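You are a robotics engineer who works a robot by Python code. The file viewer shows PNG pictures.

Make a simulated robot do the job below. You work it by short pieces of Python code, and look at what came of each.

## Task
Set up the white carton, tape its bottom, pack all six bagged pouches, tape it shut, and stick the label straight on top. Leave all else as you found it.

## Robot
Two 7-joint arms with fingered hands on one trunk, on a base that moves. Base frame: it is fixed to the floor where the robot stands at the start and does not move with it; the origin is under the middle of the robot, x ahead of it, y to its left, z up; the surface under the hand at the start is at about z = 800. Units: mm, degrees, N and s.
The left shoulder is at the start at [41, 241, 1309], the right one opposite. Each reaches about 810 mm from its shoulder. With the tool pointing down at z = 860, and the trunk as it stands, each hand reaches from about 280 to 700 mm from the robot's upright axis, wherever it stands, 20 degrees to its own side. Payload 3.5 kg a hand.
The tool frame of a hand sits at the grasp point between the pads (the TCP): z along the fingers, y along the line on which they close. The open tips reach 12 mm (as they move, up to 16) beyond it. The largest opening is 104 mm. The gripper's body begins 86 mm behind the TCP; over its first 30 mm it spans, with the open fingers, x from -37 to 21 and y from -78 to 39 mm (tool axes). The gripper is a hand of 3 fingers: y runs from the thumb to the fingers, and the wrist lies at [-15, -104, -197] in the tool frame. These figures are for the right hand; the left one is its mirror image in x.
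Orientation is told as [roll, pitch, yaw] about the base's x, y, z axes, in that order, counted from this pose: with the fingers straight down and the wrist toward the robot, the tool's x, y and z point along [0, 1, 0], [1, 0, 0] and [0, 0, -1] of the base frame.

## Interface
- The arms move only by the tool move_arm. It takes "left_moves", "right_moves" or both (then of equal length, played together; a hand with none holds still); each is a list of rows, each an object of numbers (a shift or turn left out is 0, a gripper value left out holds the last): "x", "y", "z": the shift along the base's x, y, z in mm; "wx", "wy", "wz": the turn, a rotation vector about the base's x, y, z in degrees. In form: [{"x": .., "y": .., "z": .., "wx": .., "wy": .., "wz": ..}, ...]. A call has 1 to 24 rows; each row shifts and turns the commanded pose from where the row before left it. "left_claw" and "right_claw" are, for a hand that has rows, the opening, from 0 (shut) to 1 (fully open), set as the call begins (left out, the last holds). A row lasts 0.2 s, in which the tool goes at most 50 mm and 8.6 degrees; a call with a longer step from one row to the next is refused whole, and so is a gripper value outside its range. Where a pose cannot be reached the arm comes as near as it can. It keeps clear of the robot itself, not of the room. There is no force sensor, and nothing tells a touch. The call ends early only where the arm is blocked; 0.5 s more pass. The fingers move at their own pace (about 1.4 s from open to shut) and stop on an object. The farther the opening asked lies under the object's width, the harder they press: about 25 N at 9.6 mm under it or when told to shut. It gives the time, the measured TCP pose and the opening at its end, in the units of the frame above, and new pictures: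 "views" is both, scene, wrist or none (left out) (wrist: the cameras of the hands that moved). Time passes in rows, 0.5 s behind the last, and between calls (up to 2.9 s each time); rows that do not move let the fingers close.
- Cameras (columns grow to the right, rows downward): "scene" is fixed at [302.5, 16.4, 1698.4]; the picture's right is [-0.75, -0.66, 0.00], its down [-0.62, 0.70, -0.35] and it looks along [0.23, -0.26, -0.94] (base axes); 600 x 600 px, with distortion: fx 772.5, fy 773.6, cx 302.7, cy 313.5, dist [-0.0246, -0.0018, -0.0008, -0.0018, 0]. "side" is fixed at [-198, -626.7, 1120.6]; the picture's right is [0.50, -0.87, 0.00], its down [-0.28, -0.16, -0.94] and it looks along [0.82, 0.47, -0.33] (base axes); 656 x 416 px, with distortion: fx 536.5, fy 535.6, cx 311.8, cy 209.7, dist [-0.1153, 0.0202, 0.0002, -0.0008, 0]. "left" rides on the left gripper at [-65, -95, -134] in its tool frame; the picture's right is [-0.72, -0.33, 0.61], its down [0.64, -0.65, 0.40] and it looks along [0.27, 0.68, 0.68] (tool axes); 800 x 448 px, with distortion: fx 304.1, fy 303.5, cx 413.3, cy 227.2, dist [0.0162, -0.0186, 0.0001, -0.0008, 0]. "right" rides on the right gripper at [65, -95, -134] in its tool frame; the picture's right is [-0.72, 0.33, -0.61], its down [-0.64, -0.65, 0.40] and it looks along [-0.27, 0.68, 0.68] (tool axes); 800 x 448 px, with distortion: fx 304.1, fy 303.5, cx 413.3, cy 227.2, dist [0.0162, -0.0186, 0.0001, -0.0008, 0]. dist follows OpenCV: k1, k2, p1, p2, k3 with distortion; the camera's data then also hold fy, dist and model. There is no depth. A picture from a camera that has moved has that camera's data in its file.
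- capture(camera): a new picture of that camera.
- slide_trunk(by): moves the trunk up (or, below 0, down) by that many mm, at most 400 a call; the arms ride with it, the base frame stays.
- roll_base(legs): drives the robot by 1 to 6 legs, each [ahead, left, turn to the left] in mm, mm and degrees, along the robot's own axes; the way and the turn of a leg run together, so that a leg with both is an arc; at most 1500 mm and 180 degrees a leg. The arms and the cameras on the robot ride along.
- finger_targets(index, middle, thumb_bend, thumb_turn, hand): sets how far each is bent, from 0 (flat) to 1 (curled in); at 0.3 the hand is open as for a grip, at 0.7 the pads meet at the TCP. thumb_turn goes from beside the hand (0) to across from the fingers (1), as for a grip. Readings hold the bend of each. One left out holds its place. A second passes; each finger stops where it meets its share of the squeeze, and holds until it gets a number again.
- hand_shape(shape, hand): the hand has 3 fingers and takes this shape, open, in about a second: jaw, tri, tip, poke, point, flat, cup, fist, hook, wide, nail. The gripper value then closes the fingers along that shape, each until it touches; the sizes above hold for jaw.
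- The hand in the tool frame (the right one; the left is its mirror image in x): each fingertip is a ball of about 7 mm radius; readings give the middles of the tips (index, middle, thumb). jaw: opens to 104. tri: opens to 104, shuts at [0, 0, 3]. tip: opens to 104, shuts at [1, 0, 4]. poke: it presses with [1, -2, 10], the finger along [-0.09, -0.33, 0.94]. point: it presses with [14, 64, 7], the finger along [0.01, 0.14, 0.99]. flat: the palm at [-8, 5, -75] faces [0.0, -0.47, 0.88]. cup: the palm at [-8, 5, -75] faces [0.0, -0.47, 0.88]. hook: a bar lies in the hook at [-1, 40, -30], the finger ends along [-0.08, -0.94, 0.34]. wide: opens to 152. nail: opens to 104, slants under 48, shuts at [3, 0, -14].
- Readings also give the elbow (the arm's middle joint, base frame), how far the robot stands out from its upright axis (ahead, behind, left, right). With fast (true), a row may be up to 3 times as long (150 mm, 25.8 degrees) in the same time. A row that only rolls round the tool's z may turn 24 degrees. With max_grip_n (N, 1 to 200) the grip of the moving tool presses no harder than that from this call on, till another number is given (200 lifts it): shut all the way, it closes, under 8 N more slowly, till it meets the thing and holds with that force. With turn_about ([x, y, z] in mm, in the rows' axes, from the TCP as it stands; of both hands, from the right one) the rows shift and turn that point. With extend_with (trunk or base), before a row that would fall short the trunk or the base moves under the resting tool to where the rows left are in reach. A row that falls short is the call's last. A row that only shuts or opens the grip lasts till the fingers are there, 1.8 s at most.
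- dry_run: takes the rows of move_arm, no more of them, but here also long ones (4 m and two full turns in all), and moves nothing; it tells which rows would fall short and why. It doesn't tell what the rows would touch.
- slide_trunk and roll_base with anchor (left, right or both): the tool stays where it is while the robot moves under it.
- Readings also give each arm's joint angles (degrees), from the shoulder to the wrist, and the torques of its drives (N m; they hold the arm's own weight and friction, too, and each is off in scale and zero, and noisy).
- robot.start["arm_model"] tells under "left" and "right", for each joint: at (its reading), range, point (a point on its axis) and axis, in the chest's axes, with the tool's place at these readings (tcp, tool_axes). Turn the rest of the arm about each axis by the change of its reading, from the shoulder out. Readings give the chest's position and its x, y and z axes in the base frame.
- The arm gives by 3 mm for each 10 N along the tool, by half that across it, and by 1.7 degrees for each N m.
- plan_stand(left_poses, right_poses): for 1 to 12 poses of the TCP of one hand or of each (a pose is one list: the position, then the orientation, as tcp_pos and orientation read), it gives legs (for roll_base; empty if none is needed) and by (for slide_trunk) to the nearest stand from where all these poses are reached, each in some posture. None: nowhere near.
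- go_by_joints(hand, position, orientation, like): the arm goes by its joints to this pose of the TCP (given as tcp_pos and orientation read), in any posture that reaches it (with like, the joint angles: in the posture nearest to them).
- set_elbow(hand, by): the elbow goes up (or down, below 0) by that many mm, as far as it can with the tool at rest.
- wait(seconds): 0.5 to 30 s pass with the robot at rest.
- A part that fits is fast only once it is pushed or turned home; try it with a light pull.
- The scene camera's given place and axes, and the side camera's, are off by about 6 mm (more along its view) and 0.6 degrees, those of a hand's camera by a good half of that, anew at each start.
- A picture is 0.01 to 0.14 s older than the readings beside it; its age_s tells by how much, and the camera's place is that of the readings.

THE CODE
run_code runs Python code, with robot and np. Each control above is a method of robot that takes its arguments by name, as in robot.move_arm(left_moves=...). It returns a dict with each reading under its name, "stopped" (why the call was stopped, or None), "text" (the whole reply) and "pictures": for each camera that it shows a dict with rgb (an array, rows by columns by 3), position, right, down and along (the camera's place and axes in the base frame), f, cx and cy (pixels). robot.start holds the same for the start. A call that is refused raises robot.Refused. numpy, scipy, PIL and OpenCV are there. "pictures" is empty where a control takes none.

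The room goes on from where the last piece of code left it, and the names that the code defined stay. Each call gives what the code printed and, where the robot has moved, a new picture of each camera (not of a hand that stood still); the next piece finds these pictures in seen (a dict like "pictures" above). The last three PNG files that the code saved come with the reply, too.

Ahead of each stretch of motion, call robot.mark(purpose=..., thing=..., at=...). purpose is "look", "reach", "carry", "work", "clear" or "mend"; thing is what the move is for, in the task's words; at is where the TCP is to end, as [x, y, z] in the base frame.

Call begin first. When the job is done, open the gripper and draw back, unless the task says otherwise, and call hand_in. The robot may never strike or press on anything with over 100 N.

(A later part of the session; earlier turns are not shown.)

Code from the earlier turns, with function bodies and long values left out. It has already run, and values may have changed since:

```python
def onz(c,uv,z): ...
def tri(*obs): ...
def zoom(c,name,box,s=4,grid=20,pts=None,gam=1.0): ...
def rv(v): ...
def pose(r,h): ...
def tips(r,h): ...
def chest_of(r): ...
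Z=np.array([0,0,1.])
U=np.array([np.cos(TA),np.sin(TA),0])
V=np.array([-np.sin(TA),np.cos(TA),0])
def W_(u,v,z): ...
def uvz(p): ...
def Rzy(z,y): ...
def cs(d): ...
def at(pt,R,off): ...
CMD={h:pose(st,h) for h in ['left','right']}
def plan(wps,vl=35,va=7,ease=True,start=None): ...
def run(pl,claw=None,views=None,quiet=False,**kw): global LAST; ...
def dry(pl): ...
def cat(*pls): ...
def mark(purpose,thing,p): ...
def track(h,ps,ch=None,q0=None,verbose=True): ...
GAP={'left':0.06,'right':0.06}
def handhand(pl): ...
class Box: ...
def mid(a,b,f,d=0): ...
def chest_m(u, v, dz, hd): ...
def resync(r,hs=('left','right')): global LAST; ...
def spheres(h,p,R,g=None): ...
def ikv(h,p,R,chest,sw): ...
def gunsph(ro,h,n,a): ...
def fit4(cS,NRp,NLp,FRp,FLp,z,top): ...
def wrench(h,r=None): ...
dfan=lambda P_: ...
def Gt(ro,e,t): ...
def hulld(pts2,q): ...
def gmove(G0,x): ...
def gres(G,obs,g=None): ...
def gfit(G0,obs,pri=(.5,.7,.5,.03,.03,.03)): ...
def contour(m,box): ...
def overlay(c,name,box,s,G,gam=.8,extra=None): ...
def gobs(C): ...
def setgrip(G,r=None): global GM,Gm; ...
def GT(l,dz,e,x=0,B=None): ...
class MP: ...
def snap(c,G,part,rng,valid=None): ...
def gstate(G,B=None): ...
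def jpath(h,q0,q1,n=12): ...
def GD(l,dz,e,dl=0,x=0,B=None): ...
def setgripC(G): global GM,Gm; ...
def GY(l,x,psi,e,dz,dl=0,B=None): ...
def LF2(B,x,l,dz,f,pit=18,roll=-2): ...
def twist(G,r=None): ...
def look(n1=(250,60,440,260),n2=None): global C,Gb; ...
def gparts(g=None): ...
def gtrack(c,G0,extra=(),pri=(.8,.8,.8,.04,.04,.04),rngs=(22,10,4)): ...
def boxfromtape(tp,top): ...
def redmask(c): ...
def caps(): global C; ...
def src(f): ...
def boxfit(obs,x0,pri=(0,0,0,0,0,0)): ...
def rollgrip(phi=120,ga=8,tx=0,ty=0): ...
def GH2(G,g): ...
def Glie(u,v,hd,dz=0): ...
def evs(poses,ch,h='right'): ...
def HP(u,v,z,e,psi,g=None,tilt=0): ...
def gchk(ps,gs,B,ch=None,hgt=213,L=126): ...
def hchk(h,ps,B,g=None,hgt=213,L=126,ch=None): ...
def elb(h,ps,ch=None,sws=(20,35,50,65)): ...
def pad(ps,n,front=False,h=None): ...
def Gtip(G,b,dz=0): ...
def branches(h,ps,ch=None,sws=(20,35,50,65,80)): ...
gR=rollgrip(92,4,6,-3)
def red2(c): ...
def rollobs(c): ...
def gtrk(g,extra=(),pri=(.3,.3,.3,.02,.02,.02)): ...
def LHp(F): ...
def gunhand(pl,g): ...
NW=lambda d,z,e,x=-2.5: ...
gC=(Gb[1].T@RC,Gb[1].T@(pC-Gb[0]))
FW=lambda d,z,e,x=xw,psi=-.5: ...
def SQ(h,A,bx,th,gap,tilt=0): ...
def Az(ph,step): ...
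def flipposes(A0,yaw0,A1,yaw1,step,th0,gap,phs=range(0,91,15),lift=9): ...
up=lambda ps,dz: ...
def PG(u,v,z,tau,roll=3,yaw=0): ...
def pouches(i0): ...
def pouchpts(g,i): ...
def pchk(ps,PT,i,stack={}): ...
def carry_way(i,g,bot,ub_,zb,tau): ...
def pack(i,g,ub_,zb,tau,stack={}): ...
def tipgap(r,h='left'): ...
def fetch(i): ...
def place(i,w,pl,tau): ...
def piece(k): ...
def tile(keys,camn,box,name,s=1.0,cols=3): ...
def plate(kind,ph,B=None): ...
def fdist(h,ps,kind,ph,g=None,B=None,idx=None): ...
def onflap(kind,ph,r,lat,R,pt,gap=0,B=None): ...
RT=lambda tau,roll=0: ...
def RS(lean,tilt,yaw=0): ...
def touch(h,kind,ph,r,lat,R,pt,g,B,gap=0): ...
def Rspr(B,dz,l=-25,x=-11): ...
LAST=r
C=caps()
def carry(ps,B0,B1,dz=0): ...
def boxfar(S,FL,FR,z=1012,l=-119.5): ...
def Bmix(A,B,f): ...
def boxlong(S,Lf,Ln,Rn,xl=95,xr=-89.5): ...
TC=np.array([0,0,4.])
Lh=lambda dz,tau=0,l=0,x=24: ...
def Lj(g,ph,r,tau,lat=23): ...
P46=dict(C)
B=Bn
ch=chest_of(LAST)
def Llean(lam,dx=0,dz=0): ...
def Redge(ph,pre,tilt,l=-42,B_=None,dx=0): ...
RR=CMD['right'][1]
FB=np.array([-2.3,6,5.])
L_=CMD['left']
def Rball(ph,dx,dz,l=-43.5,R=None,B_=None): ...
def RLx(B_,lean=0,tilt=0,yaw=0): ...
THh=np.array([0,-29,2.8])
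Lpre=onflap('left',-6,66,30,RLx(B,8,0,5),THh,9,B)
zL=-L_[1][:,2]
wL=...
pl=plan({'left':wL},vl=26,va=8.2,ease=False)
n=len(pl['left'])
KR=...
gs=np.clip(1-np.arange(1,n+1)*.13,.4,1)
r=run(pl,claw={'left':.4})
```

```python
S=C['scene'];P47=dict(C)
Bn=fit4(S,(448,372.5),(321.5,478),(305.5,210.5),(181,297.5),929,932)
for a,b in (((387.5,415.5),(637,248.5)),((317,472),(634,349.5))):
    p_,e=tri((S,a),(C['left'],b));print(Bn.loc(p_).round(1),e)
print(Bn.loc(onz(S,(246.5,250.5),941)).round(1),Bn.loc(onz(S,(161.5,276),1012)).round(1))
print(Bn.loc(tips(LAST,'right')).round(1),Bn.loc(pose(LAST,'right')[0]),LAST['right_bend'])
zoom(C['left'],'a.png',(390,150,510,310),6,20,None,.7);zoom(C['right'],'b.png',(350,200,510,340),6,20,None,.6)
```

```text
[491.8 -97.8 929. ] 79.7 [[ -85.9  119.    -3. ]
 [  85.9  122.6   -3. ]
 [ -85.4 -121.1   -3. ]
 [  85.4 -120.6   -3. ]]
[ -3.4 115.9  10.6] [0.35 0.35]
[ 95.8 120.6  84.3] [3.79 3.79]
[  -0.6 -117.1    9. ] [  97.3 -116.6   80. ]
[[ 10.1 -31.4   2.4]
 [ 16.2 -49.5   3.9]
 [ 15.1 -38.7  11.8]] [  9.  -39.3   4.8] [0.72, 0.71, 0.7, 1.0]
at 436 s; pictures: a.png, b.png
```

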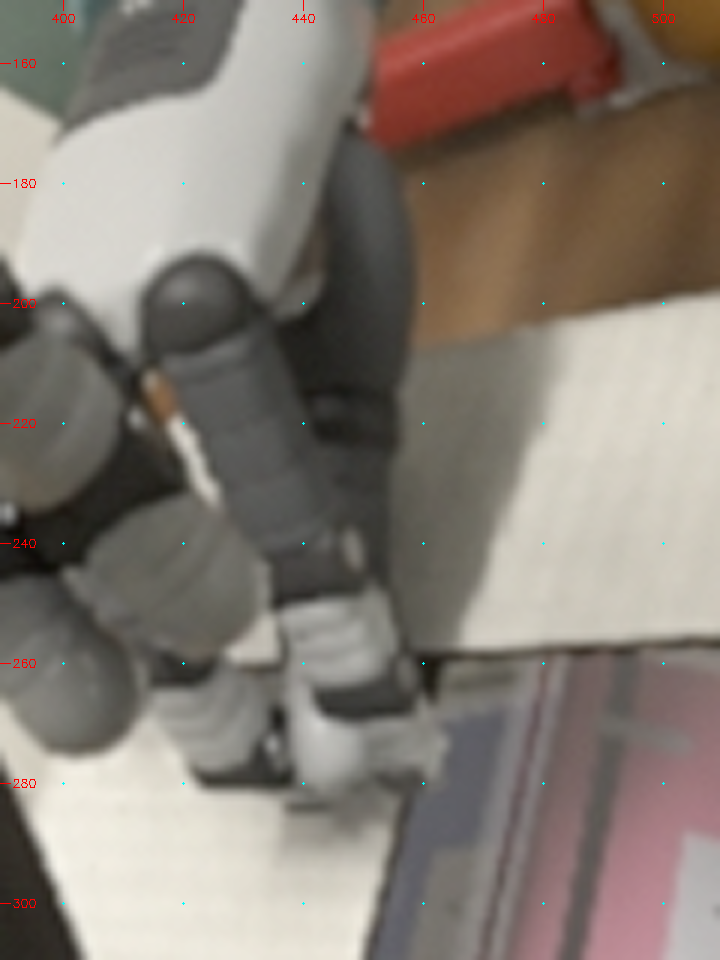

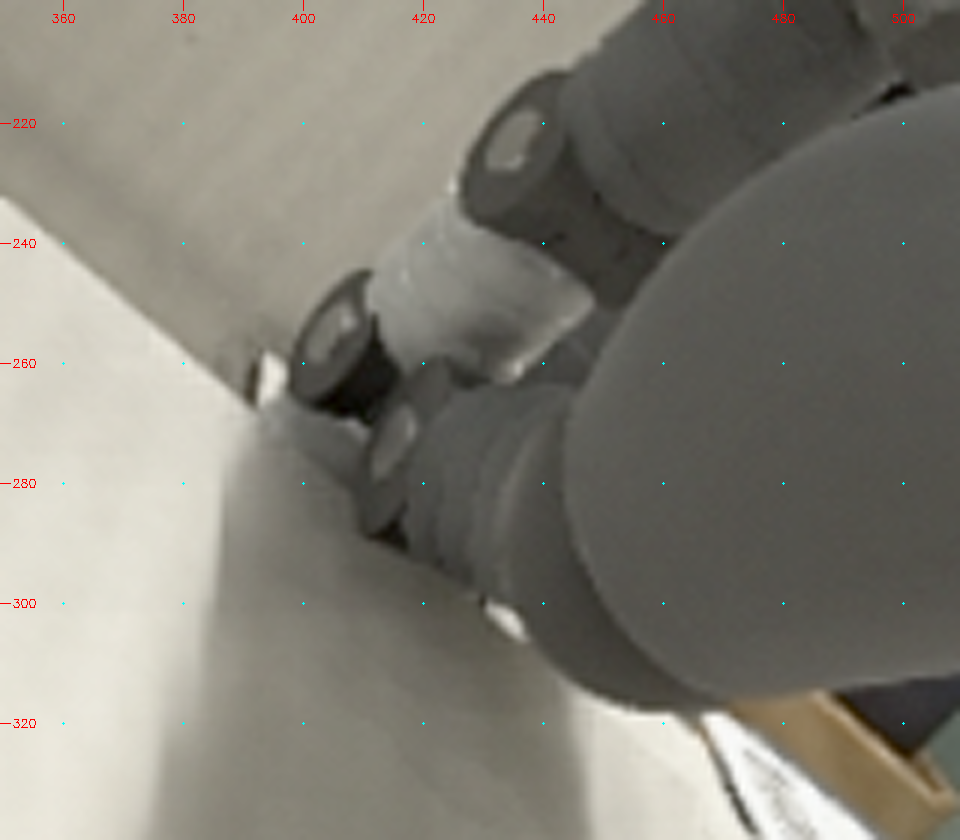

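```python
B=Bn;yw=B.yaw-78.5;resync(LAST,('right',));R_=CMD['right'];Rm=lambda t:RS(0,t,yw+1)
def Rface(ph,r,t,gp,l=-44):
    ps=touch('right','right',ph,r,l,Rm(t),TC,.09,B,0);o,d,m,ax,hw=plate('right',ph,B);return ps[0]+m*gp,ps[1]
wR=[(B.P(7,-40,24),R_[1]),(B.P(-4,-41,45),mid(R_,(R_[0],Rm(34)),.4)[1]),(B.P(-16,-42,68),Rm(35)),(B.P(-32,-43,82),Rm(33)),(B.P(-54,-44,72),Rm(31)),Rface(42,54,30,3),Rface(54,53,27,0),Rface(68,51,23,-.5),Rface(81,49,19,-1.5),Rface(90,47,16,-3),Rface(90,47,16,-5.5)]
print([B.loc(p[0]).round().tolist() for p in wR],[fdist('right',p,'right',40,.09,B)[0] for p in wR[2:6]],min(fdist('right',wR[-2],'left',a,.09,B)[0] for a in range(0,91,10)))
Lpre=onflap('left',-8,66,28,RLx(B,8,0,2),THh,8,B);L_=CMD['left']
pL=plan({'left':[(Lpre[0]+Z*44,mid(L_,Lpre,.75)[1]),Lpre]},vl=16,va=6.5)['left'];pl={'right':wR,'left':pad(pL,len(wR))};print(len(pL),[fdist('left',p,'left',-8,.4,B)[0] for p in pL])
GAP.update(left=.4,right=.1);handhand(pl);print(evs(wR,ch));d=dry(pl)
```

```text
[[7.0, -40.0, 24.0], [-4.0, -41.0, 45.0], [-16.0, -42.0, 68.0], [-32.0, -43.0, 82.0], [-54.0, -44.0, 72.0], [-63.0, -44.0, 53.0], [-51.0, -44.0, 42.0], [-44.0, -44.0, 31.0], [-40.0, -44.0, 21.0], [-40.0, -44.0, 13.0], [-40.0, -44.0, 10.0]] [-3, 2, 6, 0] 15
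8 [20, 19, 18, 17, 15, 5, 4, 5]
hand-hand [57, 53, 52, 57, 77, 86, 72, 65, 63, 64, 65]
(25, [25, 36, 50, 53, 52, 50, 50, 49, 48, 47, 47])
every row is in reach
left fingertips at the last pose, as now bent (base frame): [[441.0, -133.0, 1000.0], [458.0, -135.0, 1000.0], [455.0, -78.0, 993.0]]
right fingertips at the last pose, as now bent (base frame): [[492.0, -240.0, 938.0], [510.0, -238.0, 937.0], [501.0, -232.0, 946.0]]
at 439 s; pictures: scene, side
```

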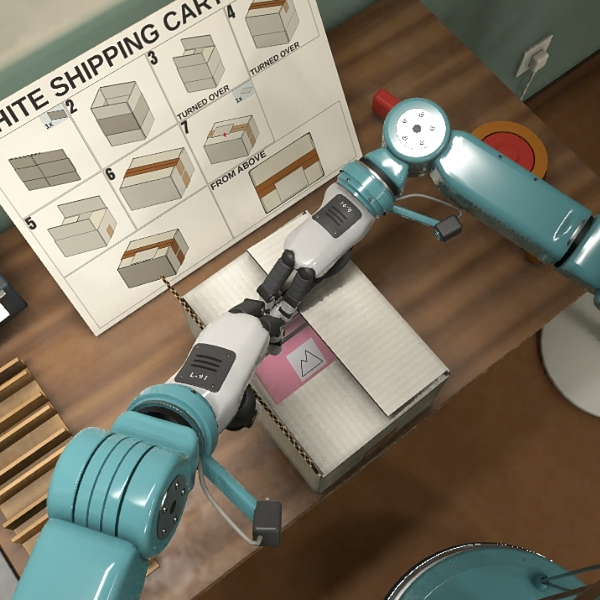

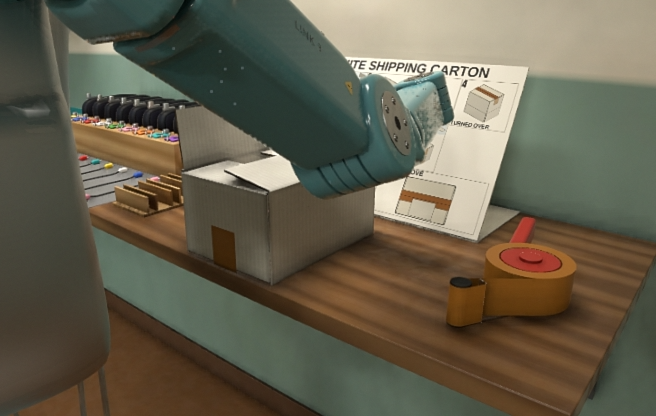

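```python
Lab=(Lpre[0]+Z*42,Lpre[1]);pl={'right':wR,'left':[mid(L_,Lab,f) for f in np.linspace(0,1,len(wR)+1)[1:]]}
mark('work','right long top flap of the white carton',wR[-1][0]);r=run(pl,claw={'right':.07});print(r['right_fingertips'],B.loc(tips(r,'right')).round(1),wrench('right'))
caps();zoom(C['scene'],'a.png',(130,160,490,480),3,20,None,.8)
```

```text
right uvz [ 535.93 -134.76  942.4 ] xyz [ 498.3 -238.9  942.4] err [-0.36  1.86  0.05] [-0.03 -0.19  0.14] gap 7.6 q [60, 14, -32, 66, 82, -81, -60]
left uvz [ 463.92  -14.09 1042.  ] xyz [ 451.8 -106.3 1042. ] err [ 1.08  0.94 -0.3 ] [-0.3   0.04 -0.31] gap 40.8 q [98, 37, -86, 87, 123, -62, -50]
[[6.4, -0.3, 0.1], [-11.9, 8.3, 2.5], [-1.3, 7.9, -4.6]] [[-38.2 -36.9  10.2]
 [-28.9 -55.1  10.3]
 [-31.5 -44.5  17. ]] (array([-2.5, 12. ,  1.8]), array([-0.02, -0.11,  0.08]))
at 442 s; pictures: scene, right, left, side, a.png
```

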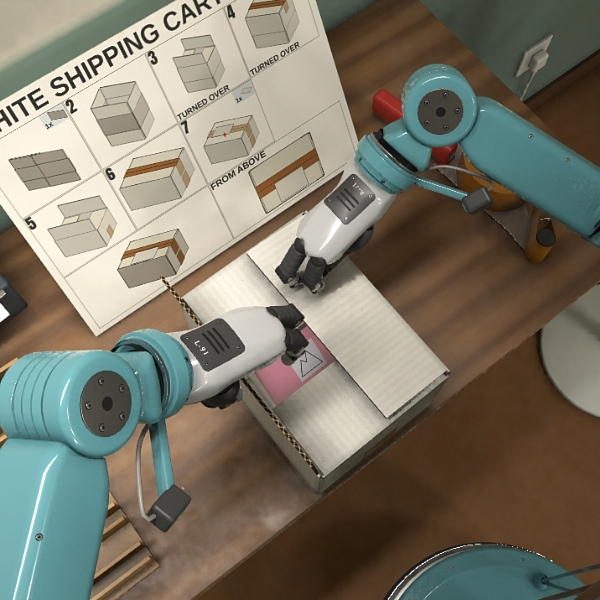

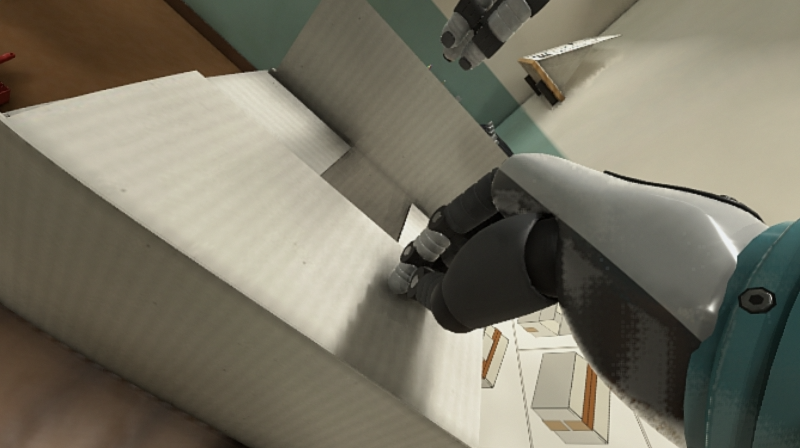

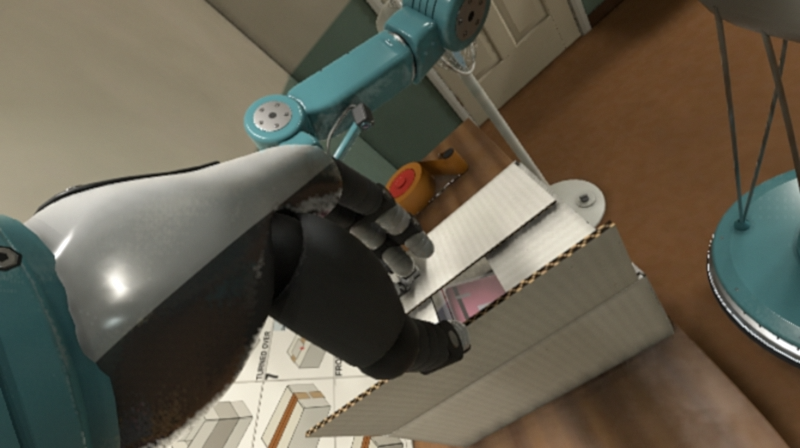

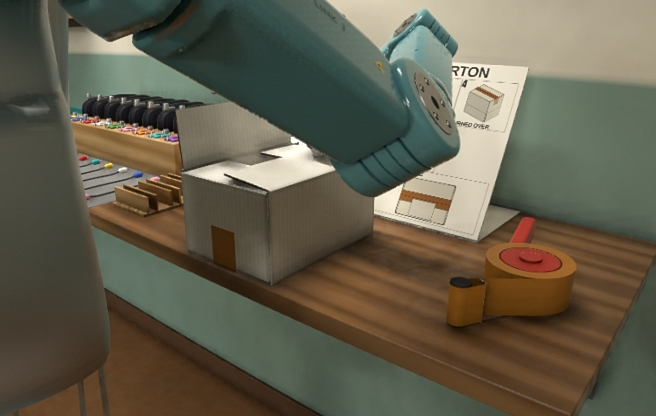

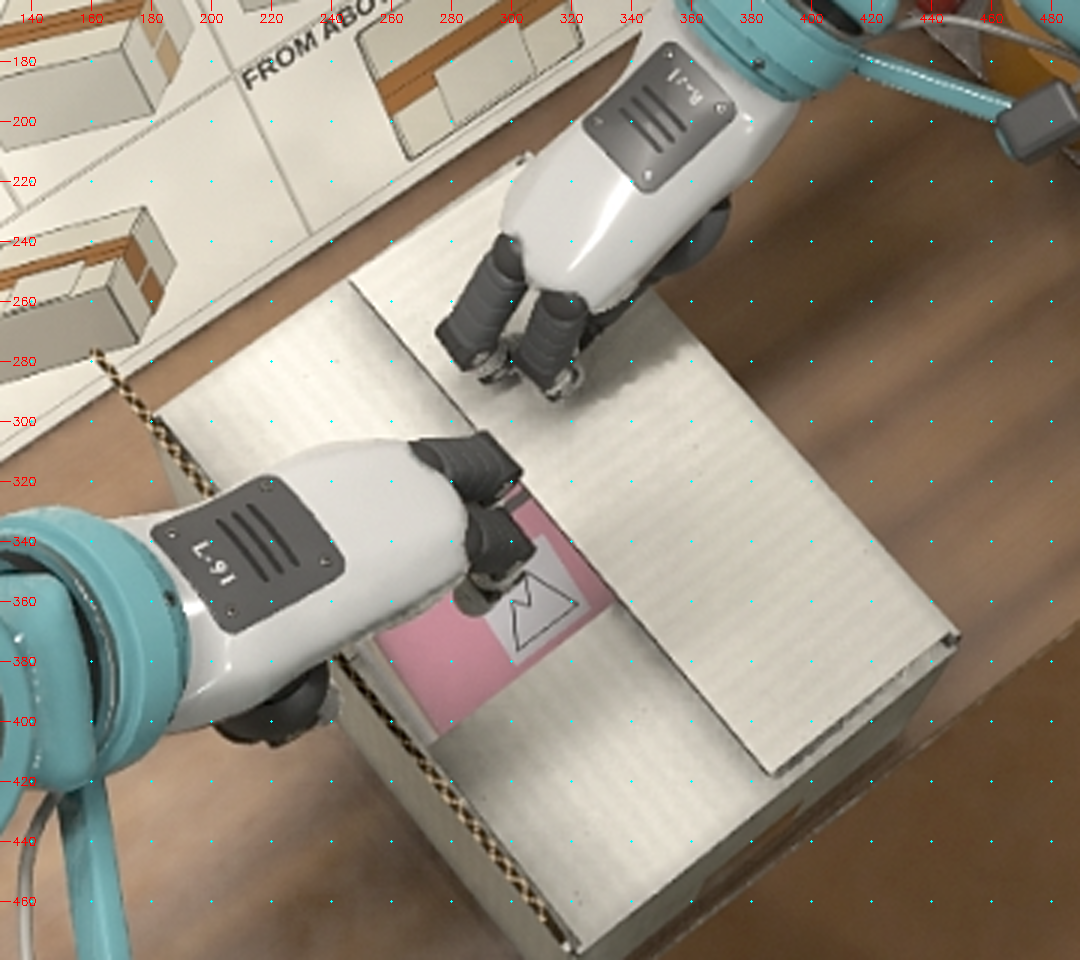

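```python
Rp=up(CMD['right'],-9.5)
KL=[(-8,67,8,7),(-8,66,8,0),(2,65,8,-1),(13,64,8,-1),(24,63,7,-1),(35,62,6,-1)]
wL=[onflap('left',ph,r_,28,RLx(B,le,0,2),THh,gp,B) for ph,r_,le,gp in KL]
pl={'left':[mid(CMD['left'],wL[0],.35),mid(CMD['left'],wL[0],.72)]+wL};pl['right']=pad([mid(CMD['right'],Rp,.4),mid(CMD['right'],Rp,.75),Rp],len(pl['left']));handhand(pl)
print(B.loc(onz(C['scene'],(161.5,276),1012)).round(1),B.loc(onz(C['scene'],(317,472),1012)).round(1),B.loc(wL[0][0]+wL[0][1]@THh).round(1))
mark('work','left long top flap of the white carton',onflap('left',90,57,28,RLx(B),THh,0,B)[0]);r=run(pl);print(r['right_fingertips'],B.loc(tips(r,'right')).round(1),wrench('right'),r['left_fingertips'],B.loc(tips(r,'left')).round(1),wrench('left'))
caps();zoom(C['scene'],'a.png',(130,160,490,480),3,20,None,.8)
```

```text
hand-hand [75, 71, 68, 62, 54, 46, 38, 33]
[  97.3 -116.6   80. ] [ 95.6 123.9  80. ] [110.7  28.   62.6]
left uvz [464.56 -68.87 993.4 ] xyz [ 441.5 -160.1  993.4] err [0.64 1.5  1.71] [ 0.41  0.04 -0.12] gap 41.9 q [96, 29, -92, 85, 118, -54, -46]
right uvz [ 535.69 -133.58  936.6 ] xyz [ 498.3 -237.7  936.6] err [-0.36  3.06  3.75] [ 0.18 -0.13  0.07] gap 7.7 q [60, 14, -32, 65, 82, -81, -61]
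[[6.4, -0.3, 0.1], [-11.9, 8.3, 2.5], [-1.3, 7.9, -4.6]] [[-37.  -36.7   4.4]
 [-27.8 -54.9   4.5]
 [-30.3 -44.3  11.2]] (array([-2. , 23. , 16.1]), array([ 0.11, -0.07,  0.04])) [[-6.5, 27.4, 4.1], [11.3, 27.3, 4.2], [1.3, -30.8, 3.8]] [[ 1.7 32.2 60. ]
 [ 2.4 14.4 59.9]
 [59.9 26.3 54.6]] (array([4.2, 9.4, 5.2]), array([ 0.24,  0.02, -0.07]))
at 444 s; pictures: scene, right, left, side, a.png
```

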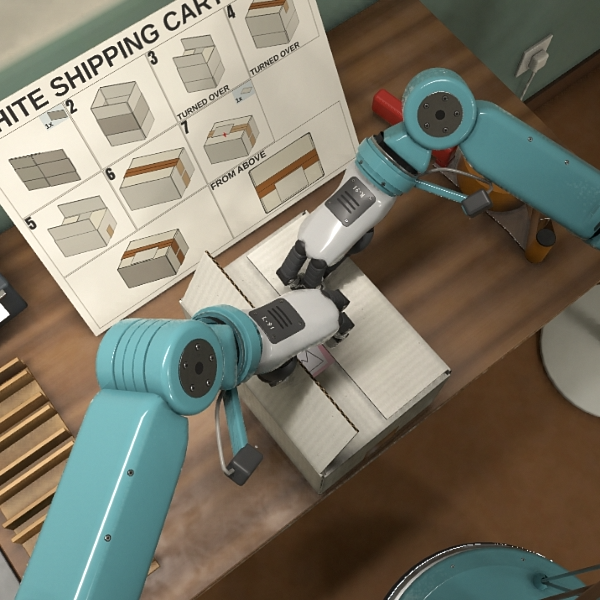

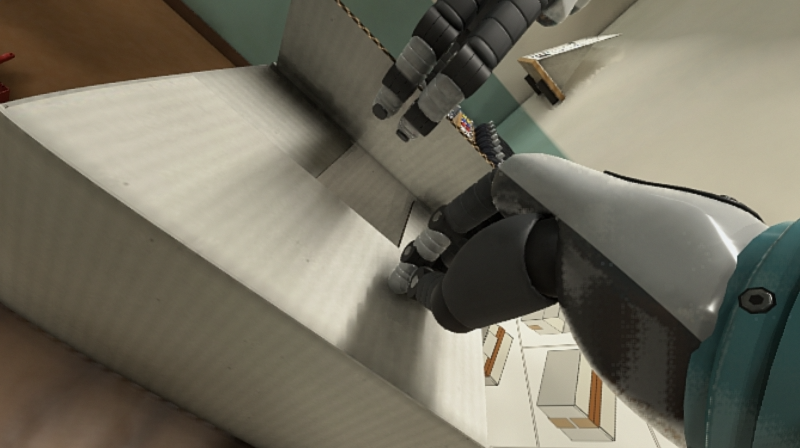

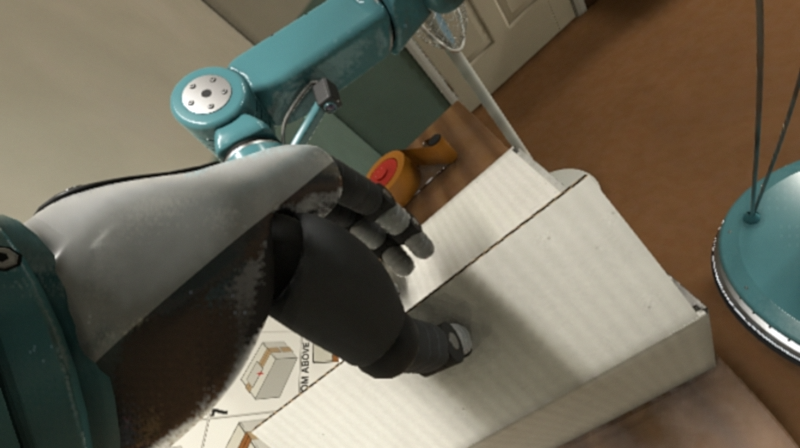

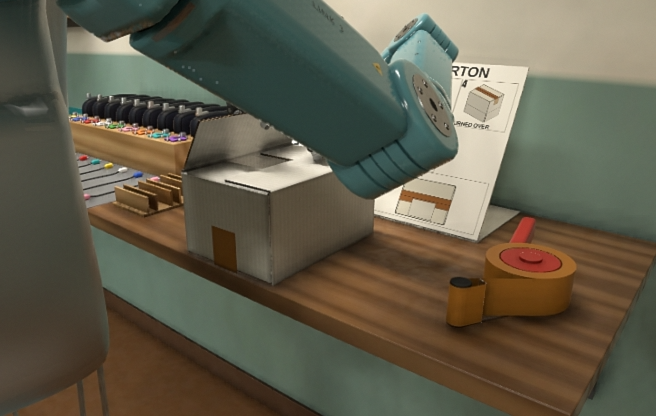

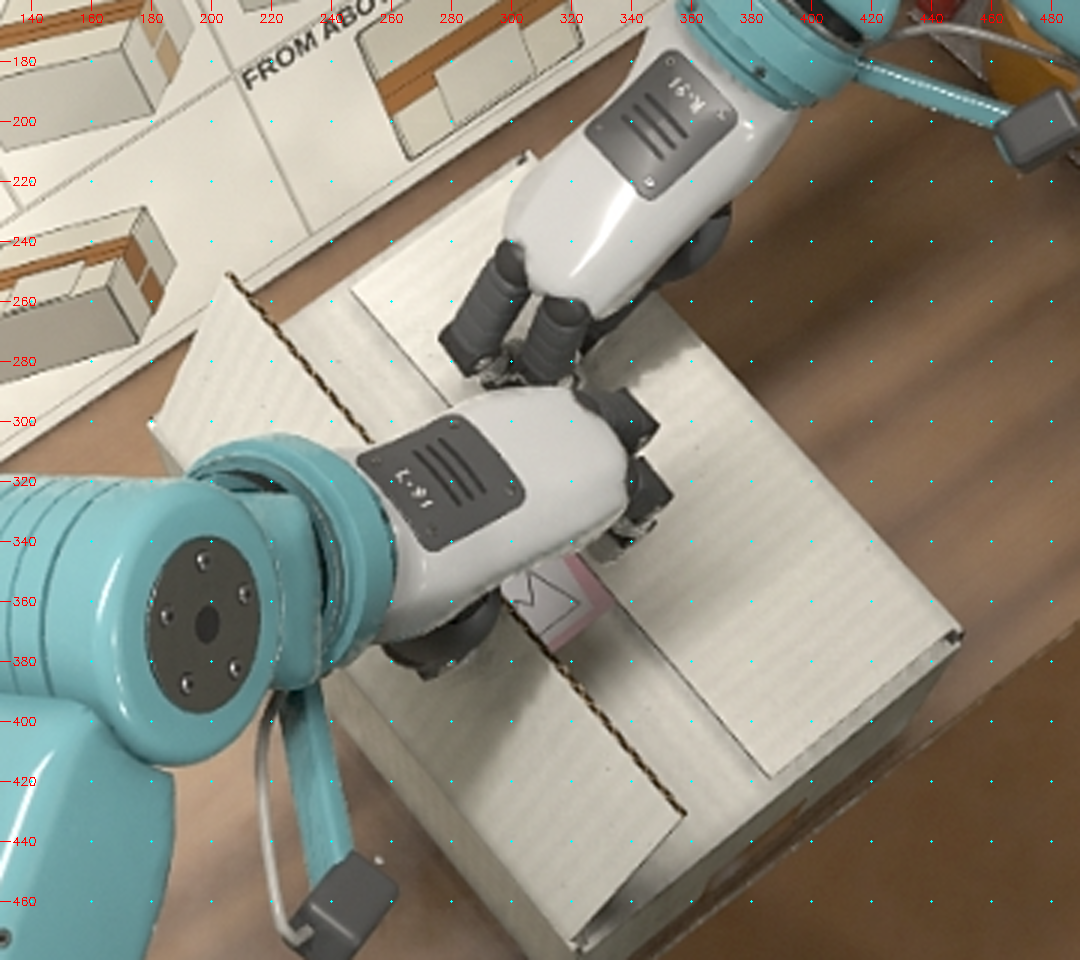

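```python
B=Box(*uvz(B.P(0,0,0))[:2],B.yaw,932);ch=chest_of(LAST)
KL=[(47,61,4.5,-1),(60,60,3,-1),(72,58,1.5,-1.5),(82,57,.5,-2),(90,57,0,-2.5),(90,57,0,-7)]
wL=[onflap('left',ph,r_,29,RLx(B,le,0,1),np.array([0,-29.5,3.6]),gp,B) for ph,r_,le,gp in KL];print([B.loc(p[0]).round(1).tolist() for p in wL])
handhand({'left':wL,'right':[pose(LAST,'right')]*6})
GL2=Glie(440,-424,13);tg=GH2(GL2,gR);print(uvz(tg[0]))
k=ikv('right',*up(tg,70),ch,np.array([20.,35,50]));print(k[0].round(),k[1].round())
k=ikv('right',*tg,ch,np.array([20.,35,50]));print(k[0].round(),k[1].round());elb('right',[up(tg,70),tg]);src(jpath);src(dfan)
```

```text
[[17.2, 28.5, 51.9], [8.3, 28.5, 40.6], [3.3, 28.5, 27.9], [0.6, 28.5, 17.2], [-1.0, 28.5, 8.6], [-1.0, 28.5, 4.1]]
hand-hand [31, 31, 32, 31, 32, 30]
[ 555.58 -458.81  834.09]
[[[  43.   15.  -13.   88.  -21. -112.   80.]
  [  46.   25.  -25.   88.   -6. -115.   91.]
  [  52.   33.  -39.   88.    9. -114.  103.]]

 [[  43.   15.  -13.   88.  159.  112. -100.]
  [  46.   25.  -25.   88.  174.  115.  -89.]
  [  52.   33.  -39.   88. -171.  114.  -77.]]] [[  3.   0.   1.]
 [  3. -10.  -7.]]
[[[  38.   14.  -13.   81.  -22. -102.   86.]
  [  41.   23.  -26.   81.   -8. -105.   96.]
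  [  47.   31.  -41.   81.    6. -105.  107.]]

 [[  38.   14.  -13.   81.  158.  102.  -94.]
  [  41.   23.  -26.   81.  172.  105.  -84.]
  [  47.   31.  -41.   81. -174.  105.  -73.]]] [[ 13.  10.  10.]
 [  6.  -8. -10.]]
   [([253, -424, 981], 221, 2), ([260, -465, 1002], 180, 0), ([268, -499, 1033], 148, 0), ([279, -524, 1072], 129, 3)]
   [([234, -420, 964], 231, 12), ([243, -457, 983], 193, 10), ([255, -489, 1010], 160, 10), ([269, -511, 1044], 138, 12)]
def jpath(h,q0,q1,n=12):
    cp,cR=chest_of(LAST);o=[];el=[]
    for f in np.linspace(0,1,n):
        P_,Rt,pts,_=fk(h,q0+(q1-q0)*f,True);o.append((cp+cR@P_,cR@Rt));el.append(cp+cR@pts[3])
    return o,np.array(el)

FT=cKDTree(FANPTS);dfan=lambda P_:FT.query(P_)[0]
at 444 s; pictures: none, as the robot has not moved
```

```python
Rn=pose(LAST,'right');pre=(tg[0]+Z*62,rv(-V*5)@tg[1])
for ax,an in ((V,-6),(V,6),(U,6),(U,-6)): print(an,evs([(tg[0]+Z*62,rv(ax*an)@tg[1])],ch))
q0=np.array(LAST['right_joint angles']);k=ikv('right',*up(tg,62),ch,np.array([28.]));q1=k[0][0][0];ps,el=jpath('right',q0,q1,6)
print([uvz(p).round().astype(int).tolist() for p,R in ps],[round(float(np.degrees(np.arccos(-R[2,2])))) for p,R in ps],dfan(el).round())
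```

```text
-6 (21, [21])
6 (19, [19])
6 (22, [22])
-6 (15, [15])
[[536, -135, 937], [532, -192, 898], [535, -252, 875], [544, -314, 865], [554, -383, 870], [556, -459, 896]] [16, 12, 22, 23, 13, 7] [235. 226. 218. 211. 205. 200.]
at 444 s; pictures: none, as the robot has not moved
```

```python
pre=(tg[0]+Z*60,rv(U*5)@tg[1])
wR=[(Rn[0]+Z*30-V*4,Rn[1]),(W_(535,-205,1000),ps[1][1]),(W_(538,-290,1000),ps[2][1]),(W_(544,-370,975),ps[3][1]),(W_(552,-430,935),ps[4][1]),pre]
pR=plan({'right':wR},vl=40,va=8.4)['right'];n=len(pR);print(n)
gs=np.clip(np.arange(1,n+1)*.16,0,1.4)
hchk('right',pR,B,1.4,hgt=131,L=122);Lm=(wL[-1][0]+Z*4,wL[-1][1]);GAP.update(left=.4,right=1.2);handhand({'left':[Lm]*n,'right':pR});track('right',pR)
c2,r2=gunsph(GL2[0],*GL2[1].T);print([round((np.linalg.norm(spheres('right',*p,1.4)[0][:,None]-c2[None],axis=-1)-spheres('right',*p,1.4)[1][:,None]-r2[None]).min()) for p in pR[-6:]])
d=dry(cat({'left':wL,'right':[CMD['right']]*6},{'left':[wL[-1]]*min(n,18),'right':pR[:18]}))
```

```text
24
right box [18, 32, 55, 56, 51, 45, 40, 42, 53, 74, 99, 126, 153, 179, 182, 182, 181, 181, 180, 180, 180, 180, 181, 181] body 314 table 77 board 123
hand-hand [24, 24, 34, 47, 60, 69, 82, 100, 121, 144, 169, 170, 170, 170, 172, 175, 179, 184, 188, 194, 200, 195, 186, 181]
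right [(35, 33, 2), (35, 31, 8), (35, 27, 9), (35, 23, 8), (40, 22, 7), (40, 20, 7), (40, 18, 6), (40, 15, 6), (40, 12, 5), (40, 10, 5), (40, 9, 5), (40, 7, 5), (40, 6, 5), (40, 5, 5), (40, 5, 6), (40, 5, 5), (40, 4, 6), (40, 4, 6), (40, 3, 6), (40, 3, 7), (40, 3, 7), (40, 3, 7), (40, 2, 8), (40, 2, 4)] [  47.   29.  -28.   88.    4. -113.   97.]
[52, 50, 47, 43, 41, 40]
every row is in reach
left fingertips at the last pose, as now bent (base frame): [[423.0, -216.0, 932.0], [440.0, -217.0, 932.0], [439.0, -159.0, 933.0]]
right fingertips at the last pose, as now bent (base frame): [[460.0, -521.0, 938.0], [451.0, -539.0, 935.0], [461.0, -533.0, 941.0]]
at 444 s; pictures: scene, side
```

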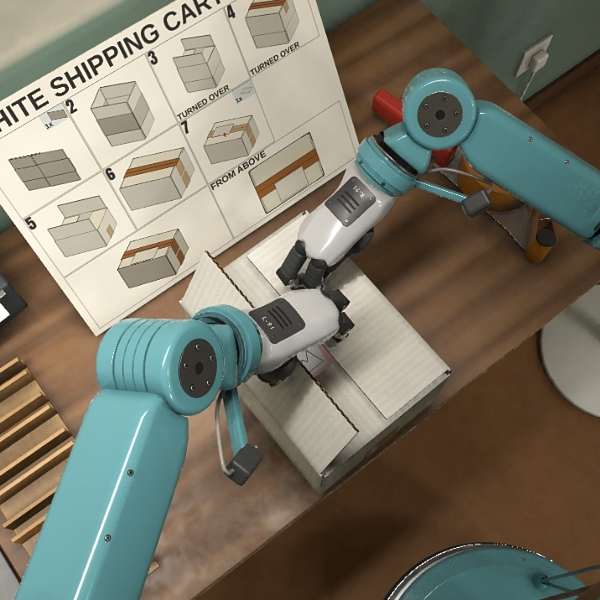

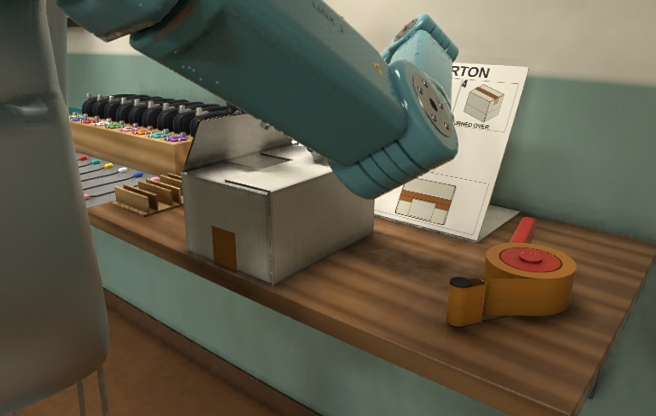

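```python
BB=Box(*uvz(B.P(0,0,0))[:2],B.yaw,930)
GPo=lambda l,z,e,x=0,g=gC,B_=None: GH2(Gt((B_ or BB).P(x,l,z),e,(B_ or BB).y),g)
bx=LAST['robot x, y, heading'];b0=uvz(np.r_[bx[:2],0])[:2];print(b0,bx[2],chest_of(LAST)[0],chest_m(*b0,-110,bx[2])[0])
def both(ps,ch_,sws=(20.,35,50,65)):
    k=ikv('right',*ps,ch_,np.array(sws));o=[]
    for b in (0,1):
        j=int(np.argmax(k[1][b]));o.append((k[0][b][j].round().astype(int).tolist(),int(k[1][b][j]),sws[j]))
    return o
print('pick',both(tg,ch));print('lift',both(up(tg,60),ch))
for nm,ps,du in (('far lo',GPo(-134,-60,95),0),('far hi',GPo(-134,0,97),0),('top0',GPo(-120,12,100),0),('top1',GPo(-40,12,100),0),('top1b',GPo(-40,12,100),-90),('top2',GPo(120,12,80),-90),('near hi',GPo(134,0,30),-90),('near lo',GPo(134,-60,15),-90),('cut',GPo(200,-40,70),-90)):
    print(nm,both(ps,chest_m(b0[0]+du,b0[1],-110,bx[2])))
```

```text
[ -31.32 -134.95] -6.4 [ -13.  -130.3 1204.7] [ -10.45 -131.29 1200.3 ]
pick [([38, 14, -13, 81, -22, -102, 86], 12, 20.0), ([38, 14, -13, 81, 158, 102, -94], 5, 20.0)]
lift [([61, 40, -56, 87, 23, -110, 115], 4, 65), ([61, 40, -56, 87, -157, 110, -65], 4, 65)]
far lo [([58, 1, -22, 26, 136, -38, -19], 23, 20.0), ([65, 7, -66, 26, 13, 35, 145], 23, 65)]
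far hi [([57, 9, -35, 47, 132, -24, 4], 32, 35), ([66, 17, -65, 47, 8, 20, 153], 18, 65)]
top0 [([55, 12, -35, 56, 115, -21, 24], 34, 35), ([52, 6, -21, 56, -83, 28, -151], 21, 20.0)]
top1 [([47, 26, -47, 85, 71, -7, 79], 48, 50), ([47, 26, -47, 85, -109, 7, -101], 48, 50)]
top1b [([57, 10, -35, 51, 120, -23, 19], 33, 35), ([54, 5, -21, 51, -79, 29, -156], 16, 20.0)]
top2 [([24, 23, -32, 105, 115, -7, 8], 39, 35), ([32, 32, -46, 105, 66, 7, 65], 39, 50)]
near hi [([37, 35, -65, 93, -153, -56, -118], 11, 65), ([26, 29, -49, 93, 9, 52, 75], 50, 50)]
near lo [([17, 9, -24, 71, 152, -81, -97], 11, 20.0), ([28, 22, -52, 71, 0, 77, 66], 38, 50)]
cut [([30, 41, -66, 110, -115, -33, -126], 33, 65), ([8, 26, -35, 110, 2, 18, 104], 33, 35)]
at 444 s; pictures: none, as the robot has not moved
```

```python
for tl in (0,8,14):
    pre=(tg[0]+Z*58-U*tl*.6,rv(-V*tl)@tg[1]);f=lambda R,a: rv(-V*tl*a)@R
    wR=[(Rn[0]+Z*30-V*4,Rn[1]),(W_(535,-205,995),f(ps_j[1][1],.3)) if 0 else None]
    ps_j,el=jpath('right',q0,q1,6)
    wR=[(Rn[0]+Z*30-V*4,Rn[1]),(W_(535,-205,990),f(ps_j[1][1],.4)),(W_(538,-290,975),f(ps_j[2][1],.8)),(W_(543,-370,945),f(ps_j[3][1],1)),(W_(547,-430,915),f(ps_j[4][1],1)),pre]
    pR=plan({'right':wR},vl=40,va=8.4)['right'];print(tl,len(pR));track('right',pR[1::2]+[pre,tg])
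hchk('right',pR,B,1.4,hgt=131,L=122)
print([round((np.linalg.norm(spheres('right',*p,1.4)[0][:,None]-c2[None],axis=-1)-spheres('right',*p,1.4)[1][:,None]-r2[None]).min()) for p in pR[-12:]])
```

```text
0 25
right [(35, 31, 10), (40, 28, 17), (45, 24, 14), (50, 23, 14), (55, 22, 13), (60, 23, 14), (65, 22, 14), (70, 23, 16), (70, 19, 14), (70, 15, 14), (70, 12, 15), (70, 7, 15), (70, 6, 3), (70, 13, 6)] [  59.   38.  -63.   81.   24. -102.  120.]
8 24
right [(35, 31, 11), (40, 28, 19), (45, 26, 16), (50, 25, 15), (55, 25, 14), (60, 26, 15), (60, 22, 13), (60, 20, 14), (60, 16, 14), (60, 13, 15), (60, 9, 15), (60, 5, 11), (60, 5, 0), (60, 11, 14)] [  53.   35.  -51.   81.   15. -104.  113.]
14 24
right [(35, 31, 11), (40, 29, 19), (45, 27, 16), (45, 24, 14), (50, 24, 15), (50, 23, 13), (50, 20, 13), (50, 19, 13), (50, 16, 14), (50, 13, 15), (50, 10, 15), (50, 7, 12), (50, 7, 0), (50, 10, 19)] [  47.   31.  -41.   81.    6. -105.  107.]
right box [18, 30, 51, 49, 44, 39, 33, 35, 51, 75, 103, 131, 158, 170, 169, 167, 166, 165, 164, 164, 164, 165, 159, 152] body 298 table 72 board 112
[89, 75, 68, 58, 53, 47, 46, 46, 44, 44, 39, 36]
at 444 s; pictures: none, as the robot has not moved
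```

```python
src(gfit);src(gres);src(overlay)
overlay(P46['scene'] if 0 else P47['scene'],'a.png',(360,70,580,280),4,GL2,.8);overlay(C['side'],'b.png',(430,200,600,340),6,GL2,.8)
```

```text
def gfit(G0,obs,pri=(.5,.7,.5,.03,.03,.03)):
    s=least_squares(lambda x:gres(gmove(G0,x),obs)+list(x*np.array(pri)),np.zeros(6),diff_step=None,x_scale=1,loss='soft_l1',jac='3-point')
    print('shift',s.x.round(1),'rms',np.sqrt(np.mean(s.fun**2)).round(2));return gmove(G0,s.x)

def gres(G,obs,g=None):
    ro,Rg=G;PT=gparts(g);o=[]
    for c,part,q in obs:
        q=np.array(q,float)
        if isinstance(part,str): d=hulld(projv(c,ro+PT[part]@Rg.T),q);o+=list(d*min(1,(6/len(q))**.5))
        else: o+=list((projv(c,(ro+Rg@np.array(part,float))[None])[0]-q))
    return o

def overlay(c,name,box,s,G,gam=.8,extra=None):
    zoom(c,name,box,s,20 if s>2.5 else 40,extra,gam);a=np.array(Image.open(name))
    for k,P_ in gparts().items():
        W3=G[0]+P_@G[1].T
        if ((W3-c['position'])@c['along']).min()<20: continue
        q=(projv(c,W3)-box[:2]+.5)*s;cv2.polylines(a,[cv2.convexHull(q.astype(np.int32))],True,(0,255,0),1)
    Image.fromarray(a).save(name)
at 444 s; pictures: a.png, b.png
```

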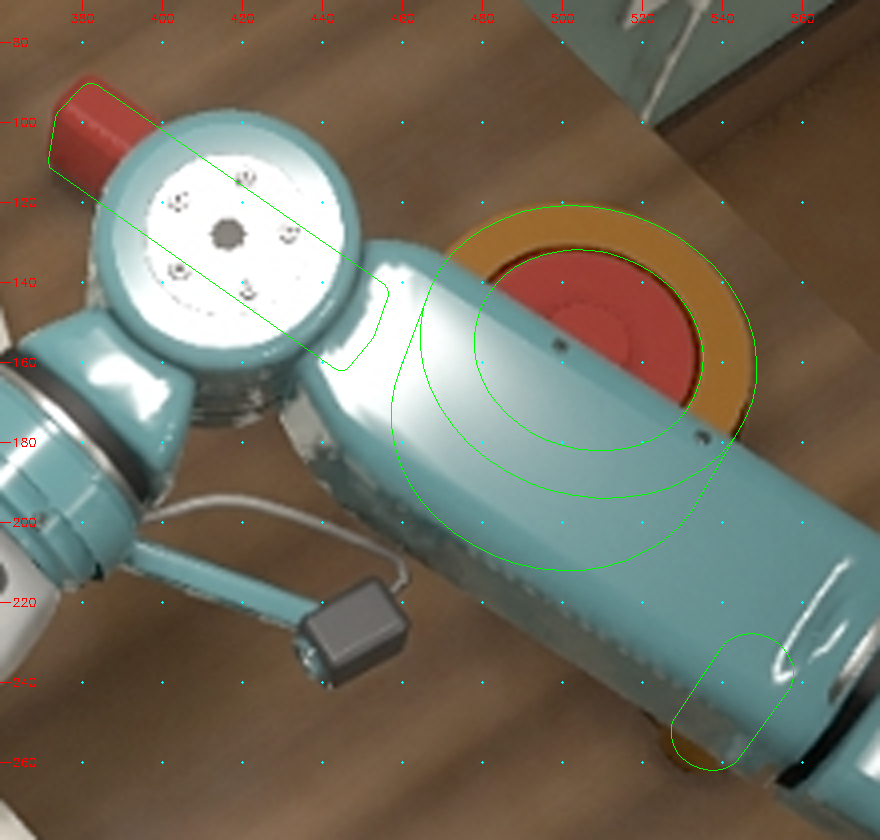

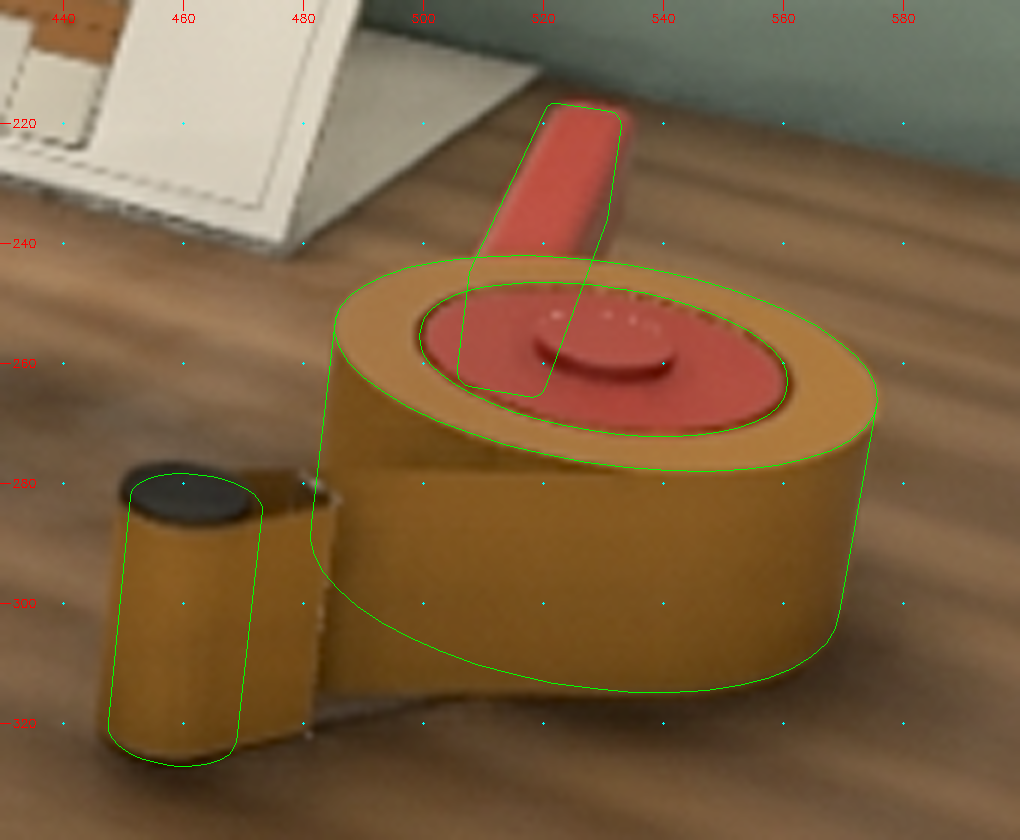

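```python
mark('work','left long top flap of the white carton',wL[-1][0]);r=run({'left':wL});print(r['left_fingertips'],B.loc(tips(r,'left')).round(1),wrench('left'),wrench('right'))
caps();zoom(C['scene'],'a.png',(150,180,490,500),3,20,None,.8)
```

```text
left uvz [463.83 -98.91 940.5 ] xyz [ 434.8 -189.4  940.5] err [0.58 0.42 4.4 ] [-0.33 -0.15 -0.21] gap 40.0 q [93, 21, -96, 81, 112, -52, -43]
[[-5.4, 27.5, 3.3], [11.3, 27.3, 4.2], [-0.1, -24.6, 1.7]] [[-28.1  33.    5.3]
 [-27.6  16.3   4.5]
 [ 24.1  28.4   6.7]] (array([ 3.9,  2.7, 14.7]), array([-0.19, -0.09, -0.12])) (array([-2.6, 20.4, 15.8]), array([ 0.11, -0.07,  0.04]))
at 446 s; pictures: scene, left, side, a.png
```

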